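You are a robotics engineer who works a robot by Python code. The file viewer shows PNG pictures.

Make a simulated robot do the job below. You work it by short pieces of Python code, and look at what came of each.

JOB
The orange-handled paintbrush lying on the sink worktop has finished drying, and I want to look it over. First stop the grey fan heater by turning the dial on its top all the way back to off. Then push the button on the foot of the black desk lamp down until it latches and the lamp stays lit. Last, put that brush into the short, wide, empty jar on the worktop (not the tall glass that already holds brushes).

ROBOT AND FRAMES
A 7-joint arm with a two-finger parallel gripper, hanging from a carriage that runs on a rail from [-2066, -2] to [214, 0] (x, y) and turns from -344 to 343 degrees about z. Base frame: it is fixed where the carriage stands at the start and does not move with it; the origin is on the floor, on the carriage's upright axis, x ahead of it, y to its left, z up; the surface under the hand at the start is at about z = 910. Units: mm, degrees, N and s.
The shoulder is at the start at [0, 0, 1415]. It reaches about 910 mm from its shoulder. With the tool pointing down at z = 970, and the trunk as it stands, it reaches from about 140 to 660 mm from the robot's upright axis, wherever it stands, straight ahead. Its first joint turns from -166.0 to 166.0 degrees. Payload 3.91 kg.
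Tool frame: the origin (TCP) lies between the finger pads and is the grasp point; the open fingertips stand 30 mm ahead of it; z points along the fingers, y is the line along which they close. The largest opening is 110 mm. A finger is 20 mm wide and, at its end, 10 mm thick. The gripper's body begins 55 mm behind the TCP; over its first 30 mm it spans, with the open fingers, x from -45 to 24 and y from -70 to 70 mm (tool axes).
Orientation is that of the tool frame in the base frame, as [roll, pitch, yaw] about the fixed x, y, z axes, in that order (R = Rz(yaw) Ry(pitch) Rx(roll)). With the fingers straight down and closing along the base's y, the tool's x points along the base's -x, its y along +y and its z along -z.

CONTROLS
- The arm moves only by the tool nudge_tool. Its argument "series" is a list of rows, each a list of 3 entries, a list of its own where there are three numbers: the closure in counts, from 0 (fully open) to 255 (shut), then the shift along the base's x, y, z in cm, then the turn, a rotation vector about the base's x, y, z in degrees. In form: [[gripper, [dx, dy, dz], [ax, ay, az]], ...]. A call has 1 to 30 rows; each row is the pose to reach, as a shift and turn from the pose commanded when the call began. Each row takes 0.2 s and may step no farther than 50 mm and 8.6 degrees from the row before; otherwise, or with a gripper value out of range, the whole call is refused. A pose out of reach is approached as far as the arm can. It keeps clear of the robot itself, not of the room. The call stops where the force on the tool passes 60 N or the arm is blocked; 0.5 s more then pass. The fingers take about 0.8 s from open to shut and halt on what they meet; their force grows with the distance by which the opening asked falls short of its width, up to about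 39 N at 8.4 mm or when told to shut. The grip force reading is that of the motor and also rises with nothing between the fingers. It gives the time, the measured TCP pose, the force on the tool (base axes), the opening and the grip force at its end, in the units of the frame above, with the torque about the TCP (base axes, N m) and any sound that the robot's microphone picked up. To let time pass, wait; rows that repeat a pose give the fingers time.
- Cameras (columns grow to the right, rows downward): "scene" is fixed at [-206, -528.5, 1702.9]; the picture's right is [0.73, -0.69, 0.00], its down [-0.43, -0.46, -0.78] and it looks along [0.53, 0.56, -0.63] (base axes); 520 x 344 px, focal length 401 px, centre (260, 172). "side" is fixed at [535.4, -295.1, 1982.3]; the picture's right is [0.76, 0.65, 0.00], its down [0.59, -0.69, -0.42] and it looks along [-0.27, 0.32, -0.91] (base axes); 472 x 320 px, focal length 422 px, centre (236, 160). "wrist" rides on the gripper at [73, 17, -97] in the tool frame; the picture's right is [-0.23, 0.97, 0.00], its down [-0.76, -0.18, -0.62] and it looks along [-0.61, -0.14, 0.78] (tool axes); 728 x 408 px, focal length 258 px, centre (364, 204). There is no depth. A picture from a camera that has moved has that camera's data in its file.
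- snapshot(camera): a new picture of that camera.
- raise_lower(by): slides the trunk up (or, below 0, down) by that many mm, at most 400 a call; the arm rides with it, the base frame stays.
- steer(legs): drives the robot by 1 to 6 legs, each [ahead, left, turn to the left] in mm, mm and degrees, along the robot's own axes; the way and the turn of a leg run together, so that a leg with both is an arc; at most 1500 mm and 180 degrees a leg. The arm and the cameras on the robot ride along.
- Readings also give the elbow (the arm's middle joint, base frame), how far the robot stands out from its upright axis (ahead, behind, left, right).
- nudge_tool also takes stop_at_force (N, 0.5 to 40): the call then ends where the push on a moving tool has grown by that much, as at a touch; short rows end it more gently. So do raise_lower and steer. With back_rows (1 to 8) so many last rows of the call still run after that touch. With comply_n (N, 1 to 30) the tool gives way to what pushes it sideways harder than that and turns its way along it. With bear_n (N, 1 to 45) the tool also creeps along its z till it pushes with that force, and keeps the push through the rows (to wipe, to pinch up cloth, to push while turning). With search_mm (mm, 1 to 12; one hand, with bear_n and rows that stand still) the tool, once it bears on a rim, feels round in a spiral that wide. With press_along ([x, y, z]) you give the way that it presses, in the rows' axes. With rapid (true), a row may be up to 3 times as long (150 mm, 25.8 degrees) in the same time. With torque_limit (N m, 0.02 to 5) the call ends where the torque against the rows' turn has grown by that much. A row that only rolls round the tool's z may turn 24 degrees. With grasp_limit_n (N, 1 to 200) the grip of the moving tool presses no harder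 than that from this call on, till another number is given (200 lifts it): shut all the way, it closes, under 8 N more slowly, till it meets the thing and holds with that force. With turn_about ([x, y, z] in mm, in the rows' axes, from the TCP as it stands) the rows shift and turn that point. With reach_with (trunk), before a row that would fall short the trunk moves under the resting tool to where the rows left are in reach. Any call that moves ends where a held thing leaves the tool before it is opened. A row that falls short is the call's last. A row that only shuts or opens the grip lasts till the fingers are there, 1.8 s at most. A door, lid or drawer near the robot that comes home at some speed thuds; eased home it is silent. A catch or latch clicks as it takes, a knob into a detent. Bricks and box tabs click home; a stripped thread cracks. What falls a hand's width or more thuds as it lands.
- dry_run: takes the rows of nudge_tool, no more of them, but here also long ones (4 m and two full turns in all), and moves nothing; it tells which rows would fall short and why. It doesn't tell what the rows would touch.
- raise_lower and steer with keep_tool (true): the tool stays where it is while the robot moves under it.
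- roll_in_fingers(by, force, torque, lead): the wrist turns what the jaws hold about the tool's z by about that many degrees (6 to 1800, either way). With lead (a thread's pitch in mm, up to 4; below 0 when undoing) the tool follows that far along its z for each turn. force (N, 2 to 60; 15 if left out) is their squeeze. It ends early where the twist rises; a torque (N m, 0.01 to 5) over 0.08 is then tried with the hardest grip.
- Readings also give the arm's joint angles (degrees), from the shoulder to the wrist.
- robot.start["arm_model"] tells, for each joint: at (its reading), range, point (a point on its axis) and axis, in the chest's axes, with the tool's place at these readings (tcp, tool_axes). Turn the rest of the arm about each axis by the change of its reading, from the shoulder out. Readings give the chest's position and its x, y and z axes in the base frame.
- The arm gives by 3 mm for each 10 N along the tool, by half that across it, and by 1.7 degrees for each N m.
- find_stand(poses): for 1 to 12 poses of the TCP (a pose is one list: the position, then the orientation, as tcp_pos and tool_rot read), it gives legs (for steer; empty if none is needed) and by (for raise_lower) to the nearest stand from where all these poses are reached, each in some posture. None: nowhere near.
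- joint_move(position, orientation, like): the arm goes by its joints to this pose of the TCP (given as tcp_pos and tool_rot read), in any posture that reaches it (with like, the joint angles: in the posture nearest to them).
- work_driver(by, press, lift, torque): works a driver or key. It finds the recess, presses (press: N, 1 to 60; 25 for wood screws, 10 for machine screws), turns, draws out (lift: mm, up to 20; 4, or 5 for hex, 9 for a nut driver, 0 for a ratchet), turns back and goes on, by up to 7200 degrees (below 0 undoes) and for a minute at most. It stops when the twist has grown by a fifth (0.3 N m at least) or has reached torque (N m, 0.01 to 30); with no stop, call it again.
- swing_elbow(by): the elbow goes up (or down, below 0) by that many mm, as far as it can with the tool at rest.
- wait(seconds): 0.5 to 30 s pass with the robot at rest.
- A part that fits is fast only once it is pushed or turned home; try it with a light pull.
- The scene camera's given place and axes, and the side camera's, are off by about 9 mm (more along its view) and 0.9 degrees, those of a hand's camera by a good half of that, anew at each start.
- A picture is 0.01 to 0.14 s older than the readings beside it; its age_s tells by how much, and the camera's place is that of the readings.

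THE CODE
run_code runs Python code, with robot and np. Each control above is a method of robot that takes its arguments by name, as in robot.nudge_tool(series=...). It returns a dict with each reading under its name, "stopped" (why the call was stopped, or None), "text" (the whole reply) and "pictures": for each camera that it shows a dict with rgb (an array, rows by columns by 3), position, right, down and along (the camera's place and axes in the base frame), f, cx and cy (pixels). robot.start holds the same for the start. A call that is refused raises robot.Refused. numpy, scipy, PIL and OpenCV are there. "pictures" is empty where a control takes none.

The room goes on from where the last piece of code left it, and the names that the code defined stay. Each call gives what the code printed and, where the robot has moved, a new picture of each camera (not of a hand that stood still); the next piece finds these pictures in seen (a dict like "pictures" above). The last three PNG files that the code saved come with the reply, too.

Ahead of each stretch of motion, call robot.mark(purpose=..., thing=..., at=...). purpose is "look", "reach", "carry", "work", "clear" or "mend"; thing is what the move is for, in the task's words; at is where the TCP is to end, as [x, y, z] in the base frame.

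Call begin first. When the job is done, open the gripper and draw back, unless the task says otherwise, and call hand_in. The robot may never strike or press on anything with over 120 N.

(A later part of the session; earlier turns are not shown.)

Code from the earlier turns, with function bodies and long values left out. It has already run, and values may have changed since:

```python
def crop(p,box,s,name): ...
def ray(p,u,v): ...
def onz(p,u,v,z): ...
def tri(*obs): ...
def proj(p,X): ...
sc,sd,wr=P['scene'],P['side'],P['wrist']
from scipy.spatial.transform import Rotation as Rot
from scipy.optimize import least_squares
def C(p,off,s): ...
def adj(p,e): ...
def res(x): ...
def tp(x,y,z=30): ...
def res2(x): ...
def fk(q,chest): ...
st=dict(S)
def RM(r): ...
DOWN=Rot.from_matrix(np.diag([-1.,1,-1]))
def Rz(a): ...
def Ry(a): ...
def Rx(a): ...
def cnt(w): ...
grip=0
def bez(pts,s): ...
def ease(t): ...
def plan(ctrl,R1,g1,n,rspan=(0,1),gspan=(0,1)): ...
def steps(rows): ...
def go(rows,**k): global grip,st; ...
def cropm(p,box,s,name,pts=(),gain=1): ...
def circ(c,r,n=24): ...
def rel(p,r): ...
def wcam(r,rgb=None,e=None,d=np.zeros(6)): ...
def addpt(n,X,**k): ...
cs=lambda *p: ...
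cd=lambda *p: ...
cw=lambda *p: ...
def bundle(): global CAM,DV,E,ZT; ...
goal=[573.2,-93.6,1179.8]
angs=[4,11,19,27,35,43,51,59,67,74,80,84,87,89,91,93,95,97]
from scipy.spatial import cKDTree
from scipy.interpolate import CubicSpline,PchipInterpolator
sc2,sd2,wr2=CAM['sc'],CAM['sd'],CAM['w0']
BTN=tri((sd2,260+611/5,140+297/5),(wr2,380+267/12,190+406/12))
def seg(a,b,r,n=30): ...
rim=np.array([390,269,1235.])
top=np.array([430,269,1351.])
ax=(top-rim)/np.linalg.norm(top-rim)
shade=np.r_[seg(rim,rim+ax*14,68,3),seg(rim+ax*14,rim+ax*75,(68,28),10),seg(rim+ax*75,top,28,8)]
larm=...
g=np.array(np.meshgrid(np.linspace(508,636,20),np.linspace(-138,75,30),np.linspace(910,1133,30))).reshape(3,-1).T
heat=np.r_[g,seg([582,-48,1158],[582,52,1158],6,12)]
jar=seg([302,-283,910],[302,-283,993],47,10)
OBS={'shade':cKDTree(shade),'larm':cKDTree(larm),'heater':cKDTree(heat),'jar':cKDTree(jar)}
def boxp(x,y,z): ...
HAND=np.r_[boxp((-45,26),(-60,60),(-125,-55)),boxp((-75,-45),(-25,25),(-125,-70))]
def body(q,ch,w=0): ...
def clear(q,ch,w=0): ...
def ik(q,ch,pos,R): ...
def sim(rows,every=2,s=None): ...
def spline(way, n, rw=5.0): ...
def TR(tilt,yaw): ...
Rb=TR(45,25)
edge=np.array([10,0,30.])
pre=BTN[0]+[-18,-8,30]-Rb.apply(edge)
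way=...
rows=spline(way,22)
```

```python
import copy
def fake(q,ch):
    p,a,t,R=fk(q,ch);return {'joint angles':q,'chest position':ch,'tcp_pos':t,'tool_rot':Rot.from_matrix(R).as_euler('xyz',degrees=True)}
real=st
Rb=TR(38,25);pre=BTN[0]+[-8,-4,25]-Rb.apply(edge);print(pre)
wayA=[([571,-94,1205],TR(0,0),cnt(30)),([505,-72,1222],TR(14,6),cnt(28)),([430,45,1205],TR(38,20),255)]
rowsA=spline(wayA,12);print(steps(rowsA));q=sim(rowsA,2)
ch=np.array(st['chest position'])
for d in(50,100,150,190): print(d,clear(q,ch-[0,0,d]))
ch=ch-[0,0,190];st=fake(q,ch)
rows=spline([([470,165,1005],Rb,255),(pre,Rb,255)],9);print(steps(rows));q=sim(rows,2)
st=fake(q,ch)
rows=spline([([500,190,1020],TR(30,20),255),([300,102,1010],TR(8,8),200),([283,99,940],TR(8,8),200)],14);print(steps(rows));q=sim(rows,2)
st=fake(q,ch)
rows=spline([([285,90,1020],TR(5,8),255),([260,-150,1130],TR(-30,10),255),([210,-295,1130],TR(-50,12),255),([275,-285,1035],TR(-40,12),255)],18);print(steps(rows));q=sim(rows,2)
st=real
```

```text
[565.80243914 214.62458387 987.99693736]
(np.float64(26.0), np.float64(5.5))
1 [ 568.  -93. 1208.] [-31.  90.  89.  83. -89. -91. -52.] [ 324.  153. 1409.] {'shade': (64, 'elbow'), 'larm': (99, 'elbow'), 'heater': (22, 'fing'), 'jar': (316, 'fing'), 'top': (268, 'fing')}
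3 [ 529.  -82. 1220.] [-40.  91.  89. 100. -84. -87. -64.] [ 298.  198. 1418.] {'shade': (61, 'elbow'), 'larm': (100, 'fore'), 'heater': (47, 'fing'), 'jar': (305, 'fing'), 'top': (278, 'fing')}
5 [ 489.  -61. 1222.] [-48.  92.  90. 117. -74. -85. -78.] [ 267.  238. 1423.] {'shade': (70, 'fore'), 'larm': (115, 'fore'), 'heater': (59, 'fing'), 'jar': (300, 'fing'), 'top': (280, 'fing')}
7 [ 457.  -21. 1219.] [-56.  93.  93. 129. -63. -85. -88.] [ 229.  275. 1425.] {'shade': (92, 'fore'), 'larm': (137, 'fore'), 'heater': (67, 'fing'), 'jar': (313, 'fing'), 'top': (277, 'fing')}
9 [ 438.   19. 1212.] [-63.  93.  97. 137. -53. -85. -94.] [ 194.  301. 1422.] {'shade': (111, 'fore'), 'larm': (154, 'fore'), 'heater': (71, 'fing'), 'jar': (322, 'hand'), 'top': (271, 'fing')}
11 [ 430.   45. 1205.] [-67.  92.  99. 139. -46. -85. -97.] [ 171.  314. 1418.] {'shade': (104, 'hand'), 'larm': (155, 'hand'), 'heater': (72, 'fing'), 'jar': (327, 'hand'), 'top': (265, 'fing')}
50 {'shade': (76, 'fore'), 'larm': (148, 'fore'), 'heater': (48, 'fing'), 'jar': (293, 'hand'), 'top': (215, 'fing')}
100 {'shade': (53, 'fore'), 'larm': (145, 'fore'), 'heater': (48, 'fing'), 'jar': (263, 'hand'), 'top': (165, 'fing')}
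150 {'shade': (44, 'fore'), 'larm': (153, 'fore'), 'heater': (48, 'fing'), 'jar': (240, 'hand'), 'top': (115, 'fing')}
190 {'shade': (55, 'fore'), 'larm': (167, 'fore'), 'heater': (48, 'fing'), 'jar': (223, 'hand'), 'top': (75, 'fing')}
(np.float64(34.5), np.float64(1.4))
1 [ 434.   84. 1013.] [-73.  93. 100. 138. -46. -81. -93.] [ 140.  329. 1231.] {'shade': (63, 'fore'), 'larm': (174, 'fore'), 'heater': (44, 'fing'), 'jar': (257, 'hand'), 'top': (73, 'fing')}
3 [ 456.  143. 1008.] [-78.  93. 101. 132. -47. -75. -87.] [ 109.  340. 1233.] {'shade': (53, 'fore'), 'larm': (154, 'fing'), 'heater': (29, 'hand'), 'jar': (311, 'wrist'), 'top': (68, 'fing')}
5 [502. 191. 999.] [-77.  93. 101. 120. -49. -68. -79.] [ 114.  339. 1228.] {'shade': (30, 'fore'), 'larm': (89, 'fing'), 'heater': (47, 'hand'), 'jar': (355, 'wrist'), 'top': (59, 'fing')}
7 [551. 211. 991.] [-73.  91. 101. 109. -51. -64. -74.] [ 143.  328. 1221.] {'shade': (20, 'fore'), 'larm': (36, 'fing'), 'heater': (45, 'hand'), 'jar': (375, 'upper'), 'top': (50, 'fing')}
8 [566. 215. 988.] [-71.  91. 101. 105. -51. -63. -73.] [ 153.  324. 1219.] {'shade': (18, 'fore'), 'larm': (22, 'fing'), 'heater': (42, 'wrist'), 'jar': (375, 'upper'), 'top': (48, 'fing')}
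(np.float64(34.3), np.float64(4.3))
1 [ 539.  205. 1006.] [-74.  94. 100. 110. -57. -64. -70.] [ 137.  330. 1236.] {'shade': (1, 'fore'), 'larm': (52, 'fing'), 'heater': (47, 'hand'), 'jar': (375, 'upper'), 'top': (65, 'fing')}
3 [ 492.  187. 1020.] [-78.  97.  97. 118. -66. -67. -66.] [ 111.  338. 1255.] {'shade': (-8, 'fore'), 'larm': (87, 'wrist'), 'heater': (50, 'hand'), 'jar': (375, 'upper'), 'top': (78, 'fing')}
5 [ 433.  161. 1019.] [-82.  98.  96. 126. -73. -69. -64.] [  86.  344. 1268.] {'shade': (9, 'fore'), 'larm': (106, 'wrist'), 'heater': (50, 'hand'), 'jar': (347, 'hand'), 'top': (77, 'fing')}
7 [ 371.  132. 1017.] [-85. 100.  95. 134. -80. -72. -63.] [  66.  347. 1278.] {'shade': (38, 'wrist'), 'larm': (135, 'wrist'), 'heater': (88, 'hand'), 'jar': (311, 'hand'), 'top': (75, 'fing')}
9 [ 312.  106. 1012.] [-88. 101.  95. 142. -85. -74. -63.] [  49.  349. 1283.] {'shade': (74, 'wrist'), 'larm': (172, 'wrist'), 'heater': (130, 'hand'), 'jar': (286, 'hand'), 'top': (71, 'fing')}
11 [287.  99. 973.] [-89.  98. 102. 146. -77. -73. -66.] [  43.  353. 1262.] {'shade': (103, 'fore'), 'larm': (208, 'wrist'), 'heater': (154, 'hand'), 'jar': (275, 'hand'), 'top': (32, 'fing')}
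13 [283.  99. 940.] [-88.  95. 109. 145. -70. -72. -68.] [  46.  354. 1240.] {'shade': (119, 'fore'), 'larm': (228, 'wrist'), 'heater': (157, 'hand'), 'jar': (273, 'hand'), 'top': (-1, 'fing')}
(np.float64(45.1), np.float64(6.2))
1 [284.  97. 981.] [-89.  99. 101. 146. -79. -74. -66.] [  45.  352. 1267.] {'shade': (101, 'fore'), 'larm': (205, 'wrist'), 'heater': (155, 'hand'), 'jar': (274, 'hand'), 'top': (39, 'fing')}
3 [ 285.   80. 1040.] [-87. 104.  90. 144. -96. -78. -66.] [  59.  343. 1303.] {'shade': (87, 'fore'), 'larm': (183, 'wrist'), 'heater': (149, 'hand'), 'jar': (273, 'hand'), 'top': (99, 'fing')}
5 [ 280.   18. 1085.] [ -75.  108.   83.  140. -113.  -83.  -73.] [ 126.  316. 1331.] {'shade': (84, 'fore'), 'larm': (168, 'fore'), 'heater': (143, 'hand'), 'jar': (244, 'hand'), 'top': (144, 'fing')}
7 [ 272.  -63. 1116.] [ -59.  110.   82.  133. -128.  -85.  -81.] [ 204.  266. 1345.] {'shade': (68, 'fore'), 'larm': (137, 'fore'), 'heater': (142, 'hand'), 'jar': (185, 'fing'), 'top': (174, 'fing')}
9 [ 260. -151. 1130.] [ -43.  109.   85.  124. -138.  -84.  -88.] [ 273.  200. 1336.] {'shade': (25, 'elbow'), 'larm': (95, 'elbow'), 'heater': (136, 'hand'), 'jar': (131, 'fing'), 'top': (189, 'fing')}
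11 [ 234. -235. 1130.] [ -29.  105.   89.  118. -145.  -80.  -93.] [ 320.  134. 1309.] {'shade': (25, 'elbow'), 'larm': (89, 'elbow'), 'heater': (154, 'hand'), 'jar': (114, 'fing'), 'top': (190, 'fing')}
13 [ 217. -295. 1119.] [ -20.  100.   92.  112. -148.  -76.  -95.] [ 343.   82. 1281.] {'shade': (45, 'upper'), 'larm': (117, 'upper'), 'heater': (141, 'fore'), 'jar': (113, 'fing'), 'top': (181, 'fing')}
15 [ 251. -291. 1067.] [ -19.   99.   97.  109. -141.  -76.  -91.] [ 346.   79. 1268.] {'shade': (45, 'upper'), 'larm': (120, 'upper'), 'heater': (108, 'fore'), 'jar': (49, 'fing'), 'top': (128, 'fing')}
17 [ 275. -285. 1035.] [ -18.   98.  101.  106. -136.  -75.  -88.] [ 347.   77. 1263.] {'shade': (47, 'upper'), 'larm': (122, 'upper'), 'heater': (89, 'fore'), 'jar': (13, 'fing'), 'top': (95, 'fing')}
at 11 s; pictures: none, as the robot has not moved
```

```python
def track(q,ch,rows,s):
    p0=np.array(s['tcp_pos']);m={}
    for r in rows:
        q=ik(q,ch,p0+np.array(r[1])*10,Rot.from_rotvec(r[2],degrees=True)*RM(s))
        for k,v in clear(q,ch,110*(1-r[0]/255)).items(): m[k]=min(m.get(k,(999,'')),v)
    return q,m
def movebase(q,ch,d):
    m={}
    for t in np.linspace(0,1,6):
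        for k,v in clear(q,ch+np.array(d)*t).items(): m[k]=min(m.get(k,(999,'')),v)
    return ch+np.array(d),m
for dx,dz in((-130,0),(-150,0),(-150,-200),(-180,-200),(-150,-300)):
  for tilt,yaw in((40,25),(48,25),(48,32),(55,30)):
    Rb=TR(tilt,yaw);pre=BTN[0]+[-8,-4,18]-Rb.apply(edge)
    q=np.array(real['joint angles']);ch=np.array(real['chest position'])+[dx,0,dz]
    st=fake(q,ch)
    q,m=track(q,ch,spline([([425,60,1020],TR(tilt-5,yaw-10),255),([470,165,1000],Rb,255),(pre,Rb,255)],12),st)
    print(dx,dz,tilt,yaw,q.round(0),fk(q,ch)[0][3].round(0),m)
st=real
```

```text
-130 0 40 25 [-44.  72. 108.  55. -44. -40. -66.] [ 136.  206. 1286.] {'shade': (14, 'fore'), 'larm': (22, 'fing'), 'heater': (32, 'hand'), 'jar': (207, 'hand'), 'top': (41, 'fing')}
-130 0 48 25 [-46.  70. 111.  60. -26. -39. -82.] [ 124.  215. 1277.] {'shade': (38, 'fore'), 'larm': (24, 'fing'), 'heater': (40, 'hand'), 'jar': (203, 'hand'), 'top': (41, 'fing')}
-130 0 48 32 [-43.  71. 111.  59. -26. -45. -89.] [ 136.  202. 1279.] {'shade': (37, 'fore'), 'larm': (25, 'fing'), 'heater': (27, 'hand'), 'jar': (202, 'hand'), 'top': (41, 'fing')}
-130 0 55 30 [-45.  69. 113.  61. -12. -45. -98.] [ 125.  208. 1268.] {'shade': (58, 'fore'), 'larm': (27, 'fing'), 'heater': (31, 'hand'), 'jar': (195, 'hand'), 'top': (37, 'cam')}
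-150 0 40 25 [-39.  71. 106.  47. -48. -38. -61.] [ 132.  181. 1283.] {'shade': (19, 'fore'), 'larm': (22, 'fing'), 'heater': (32, 'hand'), 'jar': (206, 'hand'), 'top': (41, 'fing')}
-150 0 48 25 [-42.  70. 109.  53. -29. -36. -79.] [ 119.  195. 1275.] {'shade': (42, 'fore'), 'larm': (24, 'fing'), 'heater': (40, 'hand'), 'jar': (202, 'hand'), 'top': (41, 'fing')}
-150 0 48 32 [-39.  70. 109.  51. -29. -42. -85.] [ 130.  180. 1276.] {'shade': (43, 'fore'), 'larm': (25, 'fing'), 'heater': (27, 'hand'), 'jar': (201, 'hand'), 'top': (41, 'fing')}
-150 0 55 30 [-41.  68. 111.  54. -14. -42. -96.] [ 119.  188. 1265.] {'shade': (64, 'fore'), 'larm': (27, 'fing'), 'heater': (31, 'hand'), 'jar': (194, 'hand'), 'top': (37, 'cam')}
-150 -200 40 25 [-49.  86.  96.  69. -55. -57. -57.] [ 112.  242. 1181.] {'shade': (38, 'wrist'), 'larm': (22, 'fing'), 'heater': (13, 'hand'), 'jar': (129, 'hand'), 'top': (41, 'fing')}
-150 -200 48 25 [-52.  86.  99.  76. -43. -54. -68.] [  99.  255. 1176.] {'shade': (62, 'wrist'), 'larm': (24, 'fing'), 'heater': (14, 'hand'), 'jar': (126, 'hand'), 'top': (41, 'fing')}
-150 -200 48 32 [-49.  87. 101.  74. -42. -59. -76.] [ 112.  243. 1182.] {'shade': (64, 'fore'), 'larm': (25, 'fing'), 'heater': (13, 'hand'), 'jar': (126, 'hand'), 'top': (41, 'fing')}
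-150 -200 55 30 [-51.  86. 103.  79. -31. -57. -83.] [ 101.  253. 1174.] {'shade': (87, 'fore'), 'larm': (27, 'fing'), 'heater': (14, 'hand'), 'jar': (124, 'hand'), 'top': (37, 'cam')}
-180 -200 40 25 [-43.  85.  95.  58. -58. -55. -52.] [ 106.  214. 1178.] {'shade': (38, 'wrist'), 'larm': (22, 'fing'), 'heater': (32, 'hand'), 'jar': (115, 'hand'), 'top': (41, 'fing')}
-180 -200 48 25 [-46.  85.  98.  66. -46. -51. -64.] [  92.  231. 1173.] {'shade': (62, 'wrist'), 'larm': (24, 'fing'), 'heater': (38, 'hand'), 'jar': (113, 'hand'), 'top': (41, 'fing')}
-180 -200 48 32 [-43.  86. 100.  64. -45. -56. -72.] [ 103.  217. 1178.] {'shade': (68, 'fore'), 'larm': (25, 'fing'), 'heater': (27, 'hand'), 'jar': (112, 'hand'), 'top': (41, 'fing')}
-180 -200 55 30 [-46.  85. 102.  70. -34. -54. -80.] [  92.  230. 1171.] {'shade': (90, 'fore'), 'larm': (27, 'fing'), 'heater': (31, 'hand'), 'jar': (110, 'hand'), 'top': (37, 'cam')}
-150 -300 40 25 [-49.  93.  89.  70. -62. -65. -52.] [ 110.  245. 1127.] {'shade': (38, 'wrist'), 'larm': (22, 'fing'), 'heater': (13, 'hand'), 'jar': (117, 'hand'), 'top': (-41, 'fing')}
-150 -300 48 25 [-53.  92.  92.  78. -52. -61. -62.] [  96.  260. 1121.] {'shade': (62, 'wrist'), 'larm': (24, 'fing'), 'heater': (14, 'hand'), 'jar': (115, 'hand'), 'top': (-43, 'fing')}
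-150 -300 48 32 [-50.  94.  94.  76. -50. -65. -70.] [ 108.  248. 1130.] {'shade': (72, 'wrist'), 'larm': (25, 'fing'), 'heater': (13, 'hand'), 'jar': (114, 'hand'), 'top': (-43, 'fing')}
-150 -300 55 30 [-53.  93.  96.  82. -41. -62. -76.] [  96.  260. 1123.] {'shade': (92, 'wrist'), 'larm': (27, 'fing'), 'heater': (14, 'hand'), 'jar': (113, 'hand'), 'top': (-44, 'fing')}
at 11 s; pictures: none, as the robot has not moved
```

```python
st=real
robot.mark(purpose='clear',thing='dial on top of the grey fan heater',at=[433,-94,1215])
g=cnt(26)
go([[g,[0,0,0],[0,0,0]],[g,[0,0,1.0],[0,0,0]],[g,[0,0,2.5],[0,0,0]],[g,[0,0,3.4],[0,0,0]]])
r3=st;w3=robot.snapshot(camera='wrist')['pictures']['wrist']
crop(w3,(290,70,430,200),7,'a.png')
if not st['stopped']:
    st=robot.steer(legs=[[-140,0,0]]);print(st['text'])
    crop(robot.snapshot(camera='side')['pictures']['side'],(270,190,400,320),7,'b.png')
```

```text
clock: 12.4
tcp_pos: [573.0, -94.8, 1216.1]
tool_rot: [179.9, 0.3, -179.7]
force: [0.2, 0.0, 0.8]
ft_torque: [-0.03, -0.04, 0.01]
width: 25.8
grasp_force: 0.1
joint angles: [-30.5, 89.9, 88.2, 81.2, -89.5, -91.6, -51.0]
elbow: [324.8, 148.2, 1409.1]
joints allow a turn about the tool's z of: [220.0, -120.0]
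trunk travel left (down, up): [-492.0, 88.0]
robot x, y, heading: [0.6, 2.3, -0.1]
stands out: [627.0, 97.0, 220.0, 151.0]
chest position: [0.8, 0.2, 1409.4]
chest axes: [[1.0, 0.0, 0.0], [0.0, 1.0, 0.0], [0.0, 0.0, 1.0]]
clock: 14.0
tcp_pos: [431.5, -93.1, 1215.9]
tool_rot: [-180.0, 0.3, -179.6]
force: [-0.1, -0.6, -0.1]
ft_torque: [0.0, -0.01, -0.01]
width: 25.8
grasp_force: 0.1
joint angles: [-30.5, 89.9, 88.2, 81.2, -89.5, -91.6, -51.0]
elbow: [184.6, 149.0, 1412.7]
trunk travel left (down, up): [-492.0, 88.0]
robot x, y, heading: [-140.7, -0.8, 0.1]
stands out: [627.0, 97.0, 220.0, 150.0]
chest position: [-141.4, -0.4, 1409.6]
chest axes: [[1.0, 0.0017, 0.0], [-0.0017, 1.0, 0.0], [0.0, 0.0, 1.0]]
at 14 s; pictures: scene, wrist, side, a.png, b.png
```

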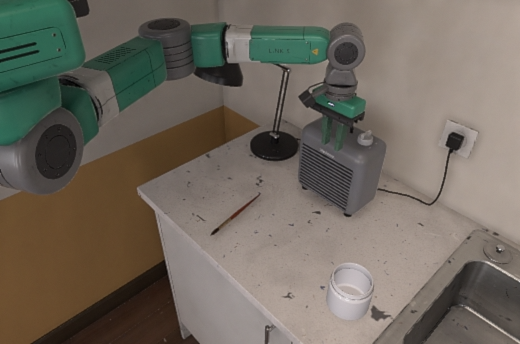

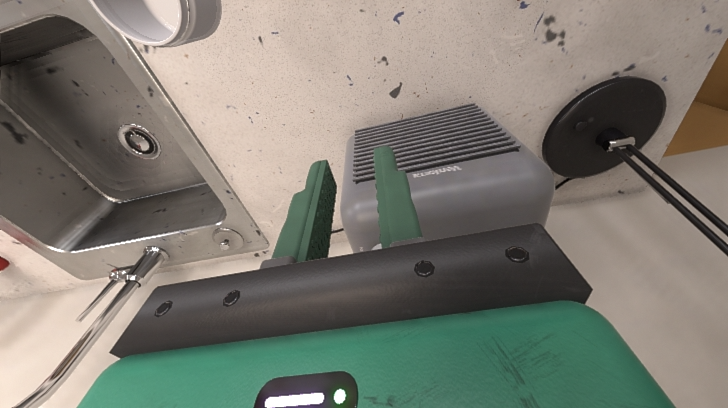

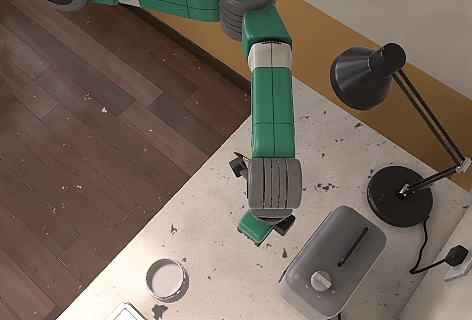

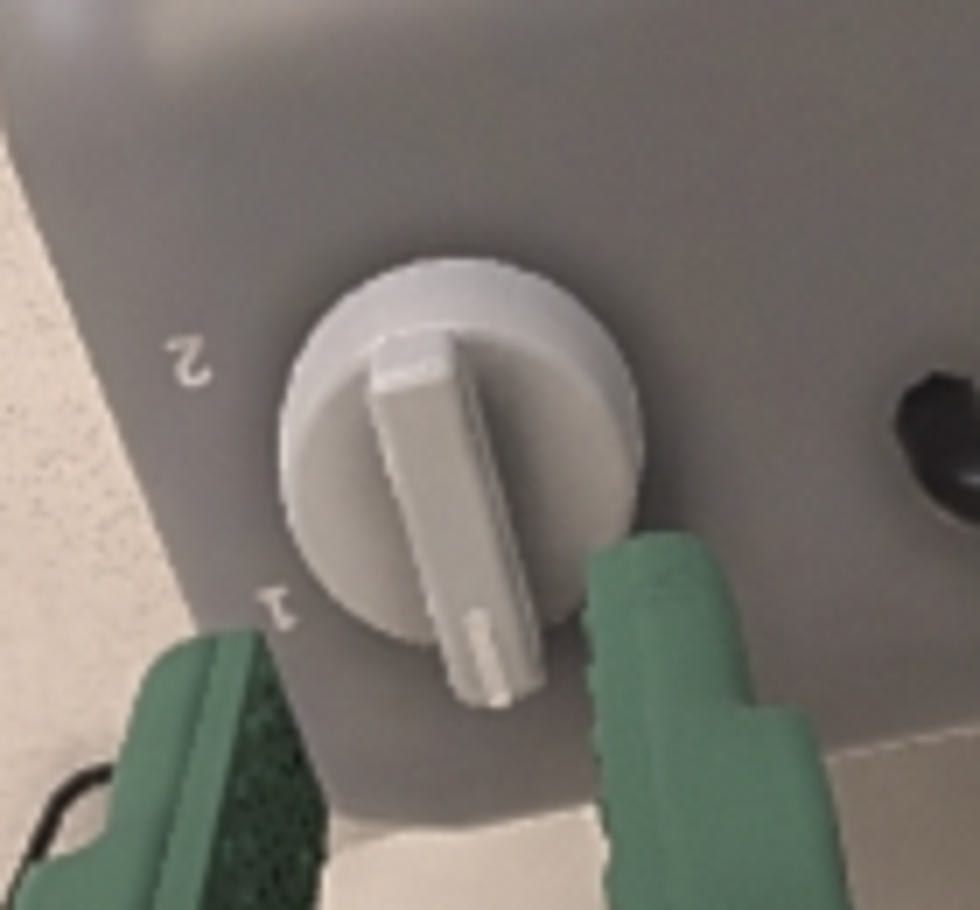

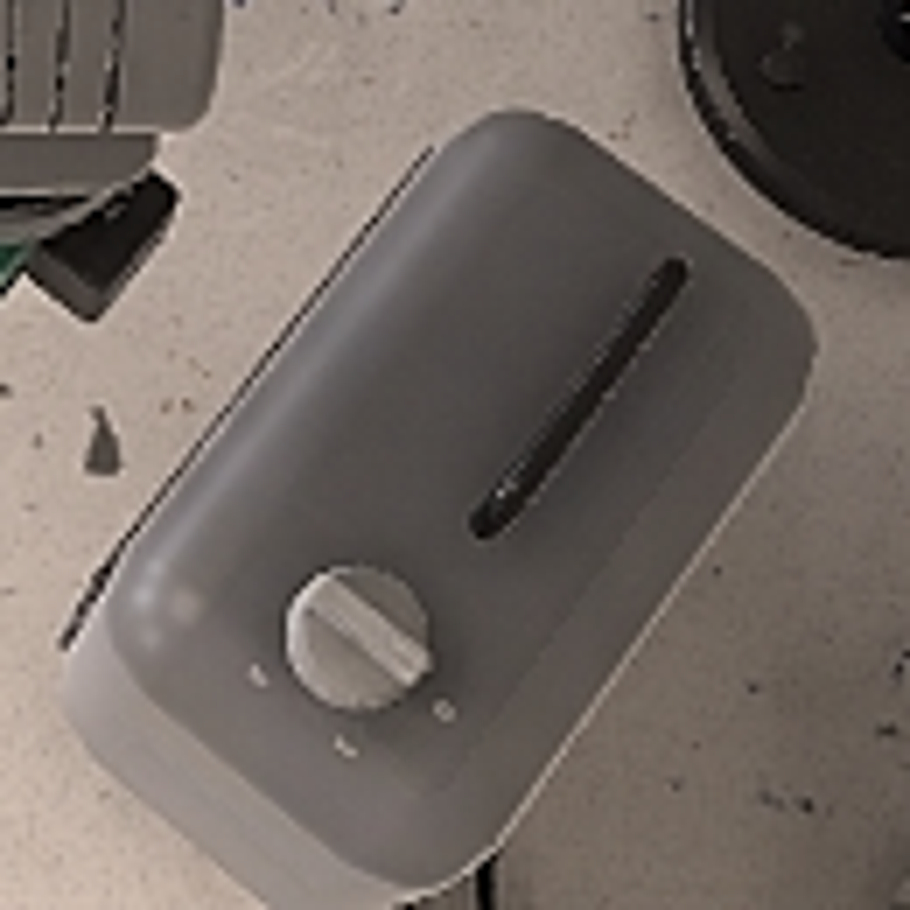

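```python
r4=st;w4=wcam(st,seen['wrist']['rgb'])
cropm(w4,(535,70,675,185),7,'a.png',[BTN[0]],gain=2.2)
Rb=TR(51,27);pre=BTN[0]+[-36,-18,28]-Rb.apply(edge);print(pre)
rows=spline([([418,0,1110],TR(28,10),235),([422,90,1025],TR(47,21),255),([470,165,993],Rb,255),(pre,Rb,255)],14);print(steps(rows));q=sim(rows,1);print(robot.dry_run(series=rows+[[255,((BTN[0]-[0,0,10]-Rb.apply(edge)-st['tcp_pos'])/10).tolist(),rows[-1][2]]])['text'])
```

```text
[532.23402209 197.37254829 987.85107135]
(np.float64(40.7), np.float64(7.9))
0 [ 429.  -84. 1205.] [-34.  89.  89.  86. -86. -89. -53.] [ 176.  165. 1405.] {'shade': (144, 'fore'), 'larm': (190, 'fore'), 'heater': (78, 'fing'), 'jar': (243, 'fing'), 'top': (264, 'fing')}
1 [ 426.  -71. 1188.] [-37.  88.  91.  91. -81. -85. -57.] [ 165.  184. 1398.] {'shade': (137, 'fore'), 'larm': (187, 'fore'), 'heater': (72, 'fing'), 'jar': (240, 'fing'), 'top': (247, 'fing')}
2 [ 423.  -53. 1168.] [-41.  87.  93.  97. -75. -80. -61.] [ 150.  206. 1388.] {'shade': (128, 'fore'), 'larm': (185, 'fore'), 'heater': (67, 'fing'), 'jar': (239, 'fing'), 'top': (226, 'fing')}
3 [ 420.  -31. 1143.] [-46.  85.  97. 102. -65. -76. -67.] [ 133.  227. 1375.] {'shade': (119, 'fore'), 'larm': (185, 'fore'), 'heater': (66, 'fing'), 'jar': (244, 'fing'), 'top': (201, 'fing')}
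4 [ 418.   -6. 1116.] [-50.  83. 101. 106. -54. -72. -73.] [ 113.  245. 1358.] {'shade': (112, 'fore'), 'larm': (189, 'fore'), 'heater': (64, 'fing'), 'jar': (239, 'hand'), 'top': (174, 'fing')}
5 [ 418.   21. 1087.] [-54.  80. 106. 108. -42. -69. -79.] [  94.  258. 1337.] {'shade': (109, 'fore'), 'larm': (198, 'fore'), 'heater': (61, 'fing'), 'jar': (236, 'hand'), 'top': (146, 'fing')}
6 [ 419.   49. 1058.] [-57.  76. 110. 107. -28. -68. -86.] [  76.  266. 1311.] {'shade': (112, 'fore'), 'larm': (212, 'fore'), 'heater': (58, 'fing'), 'jar': (241, 'hand'), 'top': (118, 'fing')}
7 [ 421.   80. 1031.] [-59.  72. 113. 105. -17. -66. -91.] [  60.  269. 1288.] {'shade': (120, 'fore'), 'larm': (217, 'hand'), 'heater': (55, 'fing'), 'jar': (249, 'hand'), 'top': (93, 'fing')}
8 [ 429.  113. 1013.] [-61.  70. 115. 100. -12. -64. -93.] [  50.  270. 1275.] {'shade': (117, 'hand'), 'larm': (191, 'fing'), 'heater': (59, 'fing'), 'jar': (265, 'wrist'), 'top': (75, 'fing')}
9 [ 449.  143. 1000.] [-60.  69. 114.  94. -10. -61. -94.] [  53.  265. 1269.] {'shade': (110, 'fore'), 'larm': (157, 'fing'), 'heater': (46, 'hand'), 'jar': (276, 'wrist'), 'top': (63, 'fing')}
10 [472. 166. 993.] [-58.  69. 113.  87. -11. -57. -94.] [  61.  258. 1268.] {'shade': (95, 'fore'), 'larm': (124, 'fing'), 'heater': (38, 'hand'), 'jar': (293, 'wrist'), 'top': (56, 'fing')}
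11 [496. 182. 990.] [-55.  69. 112.  80. -13. -52. -92.] [  74.  248. 1270.] {'shade': (80, 'fore'), 'larm': (95, 'fing'), 'heater': (41, 'hand'), 'jar': (309, 'wrist'), 'top': (52, 'fing')}
12 [517. 192. 988.] [-52.  69. 111.  74. -15. -49. -90.] [  87.  237. 1271.] {'shade': (68, 'fore'), 'larm': (72, 'fing'), 'heater': (40, 'hand'), 'jar': (320, 'wrist'), 'top': (51, 'fing')}
13 [532. 197. 988.] [-50.  69. 110.  69. -17. -46. -89.] [  98.  227. 1272.] {'shade': (59, 'fore'), 'larm': (57, 'fing'), 'heater': (38, 'hand'), 'jar': (328, 'wrist'), 'top': (51, 'fing')}
every row is in reach
at 14 s; pictures: scene, wrist, side, a.png
```

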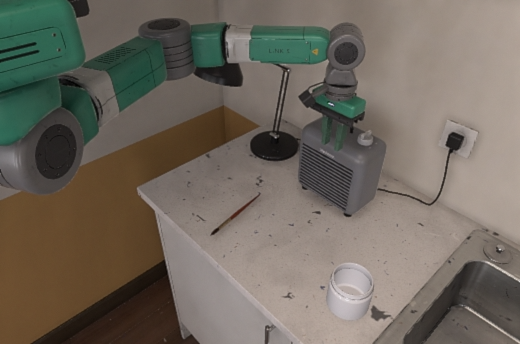

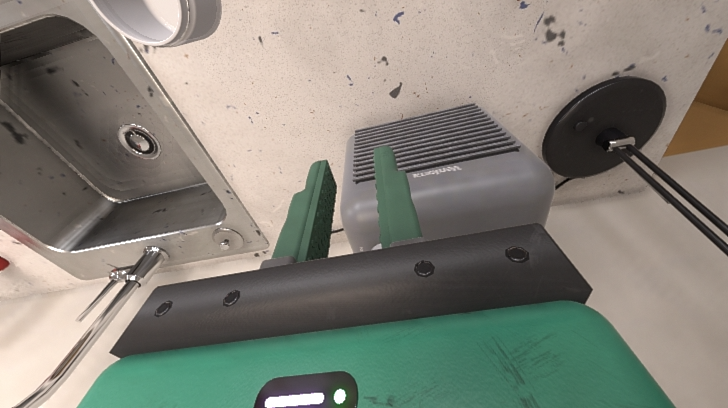

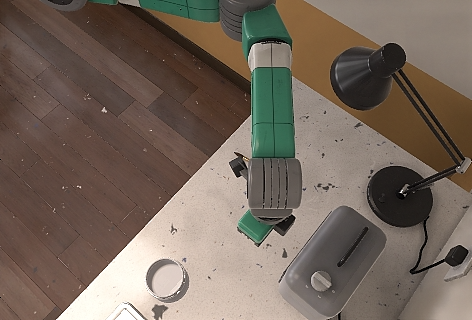

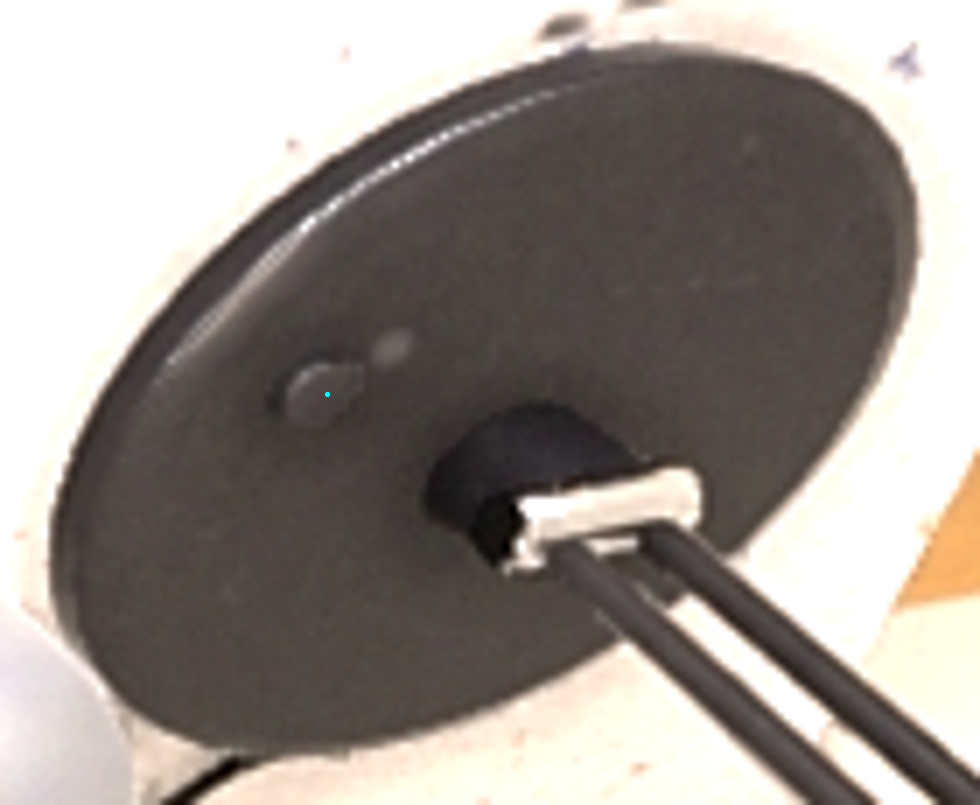

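```python
robot.mark(purpose='reach',thing='button on the foot of the black desk lamp',at=pre.round(1).tolist())
r5=go(rows)
print(clear(st['joint angles'],np.array(st['chest position'])))
w5=wcam(st,robot.snapshot(camera='wrist')['pictures']['wrist']['rgb'])
ft=[np.array(st['tcp_pos'])+RM(st).apply([10,y,30]) for y in(-10,0,10)]
cropm(w5,(270,50,440,200),6,'a.png',[BTN[0]]+circ(BTN[0],7.5,12)+ft,gain=2)
```

```text
clock: 17.3
tcp_pos: [533.3, 195.9, 989.5]
tool_rot: [-179.9, 51.0, -152.9]
force: [0.2, -0.1, 0.1]
ft_torque: [0.02, -0.01, 0.01]
width: 0.1
grasp_force: 30.1
joint angles: [-49.3, 69.6, 110.1, 68.7, -17.5, -46.2, -89.2]
elbow: [98.6, 227.7, 1273.5]
joints allow a turn about the tool's z of: [300.0, -140.0]
trunk travel left (down, up): [-492.0, 88.0]
robot x, y, heading: [-142.5, 1.4, 0.1]
stands out: [706.0, 100.0, 293.0, 100.0]
chest position: [-143.2, 0.2, 1409.4]
chest axes: [[1.0, 0.0018, 0.0], [-0.0018, 1.0, 0.0], [0.0, 0.0, 1.0]]
{'shade': (58, 'fore'), 'larm': (57, 'fing'), 'heater': (37, 'hand'), 'jar': (328, 'wrist'), 'top': (52, 'fing')}
at 17 s; pictures: scene, wrist, side, a.png
```

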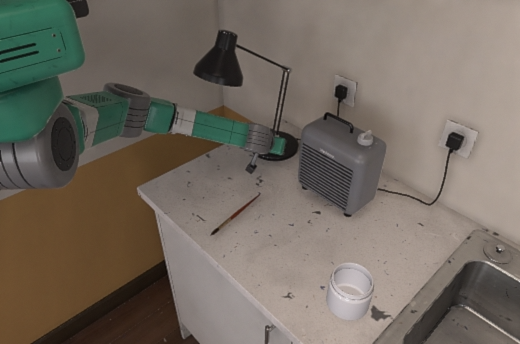

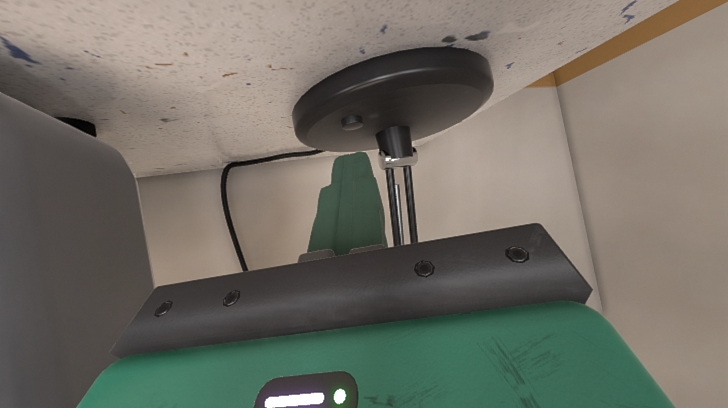

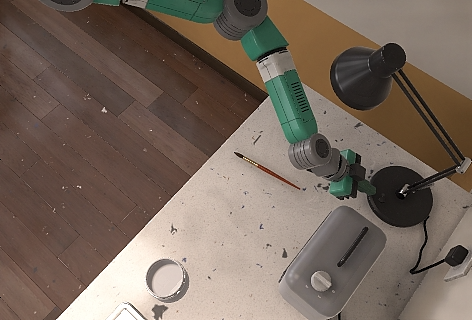

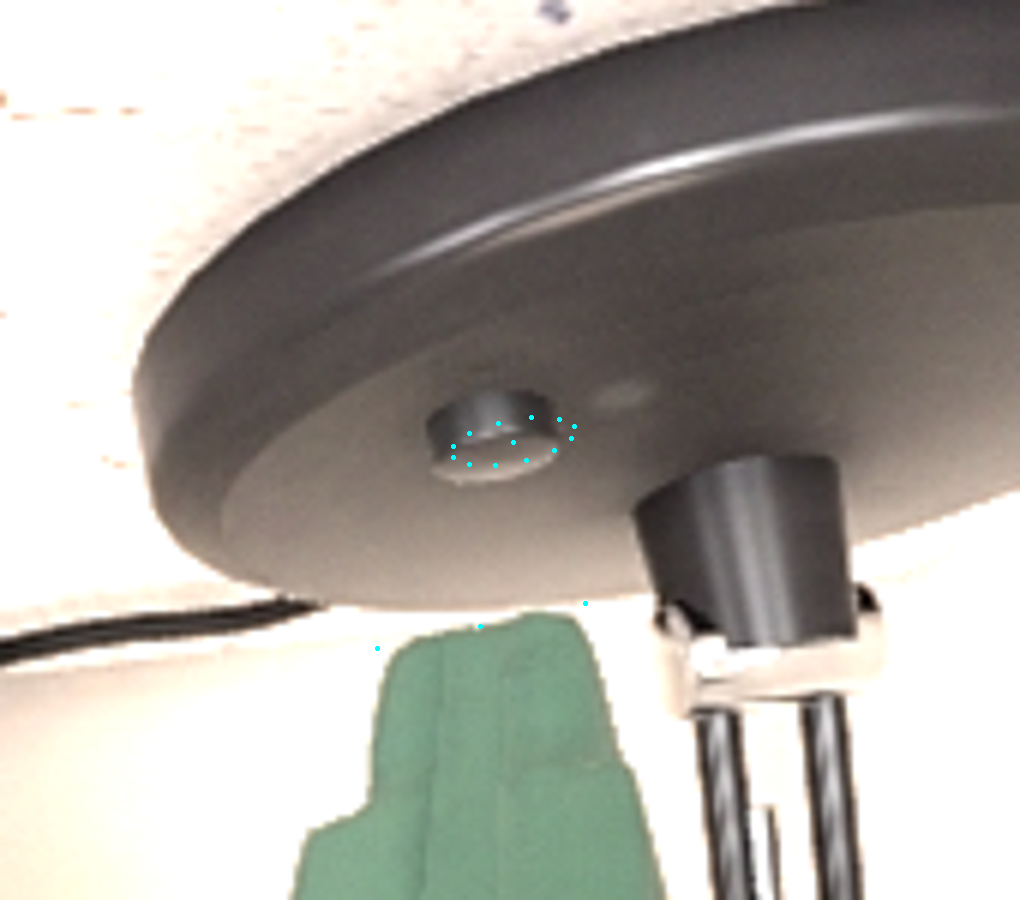

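```python
robot.mark(purpose='work',thing='button on the foot of the black desk lamp',at=(pre+[36,18,-33]).round(1).tolist())
pts=[[12,6,-3],[24,12,-8],[33,16.5,-15],[36,18,-22],[36,18,-26]]+[[36,18,-z] for z in np.arange(27.5,39,1.3)]
rows=[[255,(np.array(p)/10).tolist(),[0,0,0]] for p in pts]
last=np.array(pts[-1])
rows+=[[255,((last+d)/10).tolist(),[0,0,0]] for d in([0,0,7],[-3,-1.5,16])]
r6=go(rows,stop_at_force=13,back_rows=2)
```

```text
clock: 22.2
tcp_pos: [566.0, 212.2, 974.1]
tool_rot: [-179.9, 51.0, -152.9]
force: [0.1, -1.0, -0.7]
ft_torque: [-0.01, -0.04, 0.01]
width: 0.1
grasp_force: 30.3
joint angles: [-42.6, 67.3, 106.8, 53.6, -20.5, -38.4, -84.3]
elbow: [118.9, 191.0, 1261.1]
joints allow a turn about the tool's z of: [290.0, -310.0]
a touch in row 13; it went on from row 15
trunk travel left (down, up): [-492.0, 88.0]
robot x, y, heading: [-142.5, 1.4, 0.1]
stands out: [738.0, 100.0, 258.0, 100.0]
chest position: [-143.2, 0.2, 1409.3]
chest axes: [[1.0, 0.0017, 0.0], [-0.0017, 1.0, 0.0], [0.0, 0.0, 1.0]]
heard: click
at 22 s; pictures: scene, wrist, side
```

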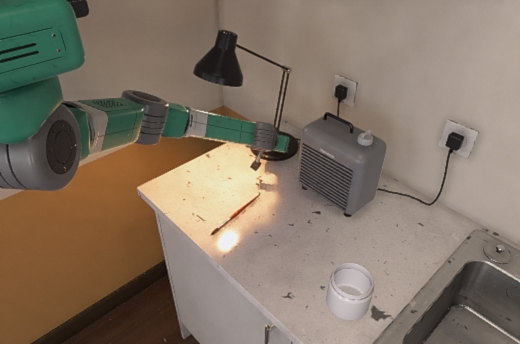

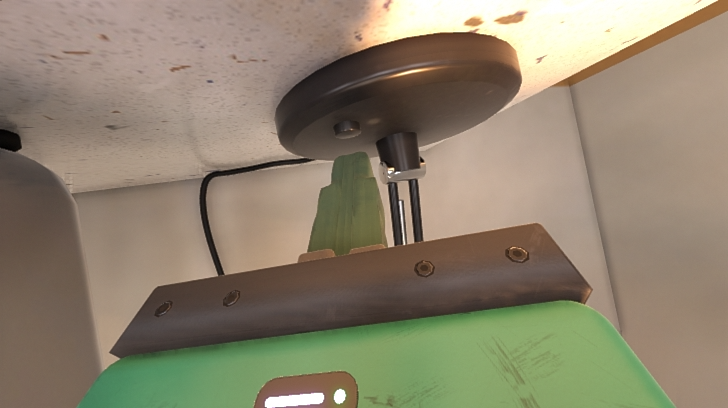

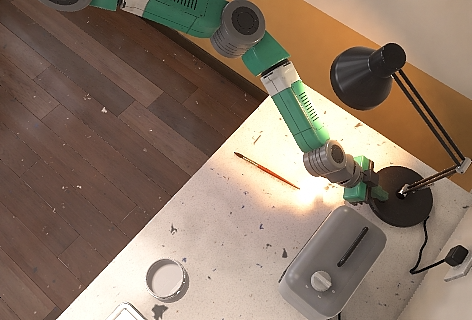

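```python
BE=tri((sd2,260+200/5,140+245/5),(wr2,230+438/4,40+508/4));BT=tri((sc2,130+322/4,150+342/4),(sd2,100+536/4,60+369/4),(wr2,230+227/4,40+104/4))
BF=tri((sc2,130+405/4,150+272/4),(sd2,100+632/4,60+423/4),(wr2,230+320/4,40+281/4))
print(BE,BT,BF);bd=BE[0]-BT[0];print(np.linalg.norm(bd),np.degrees(np.arctan2(bd[1],bd[0])))
# jar rim fit
rimobs=[(wr2,[C(p,(70,130),8) for p in((168,385),(200,330),(290,313),(400,338),(510,410),(585,500),(590,560),(500,605),(380,592),(270,525),(195,445))]),
(CAM['w1'],[C(p,(20,0),4) for p in((780,910),(800,874),(850,861),(910,876),(960,915),(973,955),(950,985),(900,995),(840,982),(795,948))]),
(sd2,[C(p,(100,60),4) for p in((185,875),(210,818),(263,794),(315,815),(335,868),(310,928),(258,950),(205,930))]),
(sc2,[C(p,(130,150),4) for p in((808,510),(830,468),(880,453),(940,475),(970,527),(950,572),(900,589),(838,565))])]
def fr(x): return [np.linalg.norm(onz(c,*uv,x[2])[:2]-x[:2])-x[3] for c,l in rimobs for uv in l]
s=least_squares(fr,[302,-283,992,44]);J=s.x;print('jar',J.round(1),np.std(s.fun))
pts=circ(J[:3],J[3])+circ([J[0],J[1],910.4],J[3]+4)
cropm(dict(wr2,rgb=wr['rgb']),(70,130,190,220),8,'a.png',pts)
cropm(dict(sc2,rgb=sc['rgb']),(315,250,390,330),12,'b.png',pts+circ([J[0],J[1],915],J[3]+1,48))
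cropm(dict(wr2,rgb=wr['rgb']),(265,55,365,180),8,'c.png',[BE[0],BT[0],BF[0]+[0,5,0],BF[0]-[0,5,0]])
```

```text
(array([401.8, 115.7, 917.5]), [0.4, 0.4]) (array([196.1,  85.8, 915.4]), [0.1, 0.3, 0.3]) (array([274.6,  96.6, 918.2]), [1.9, 1.4, 1.6])
207.87234063241797 8.270437361489329
jar [ 304.1 -283.7  996.4   42.4] 1.6362264635556278
at 22 s; pictures: a.png, b.png, c.png
```

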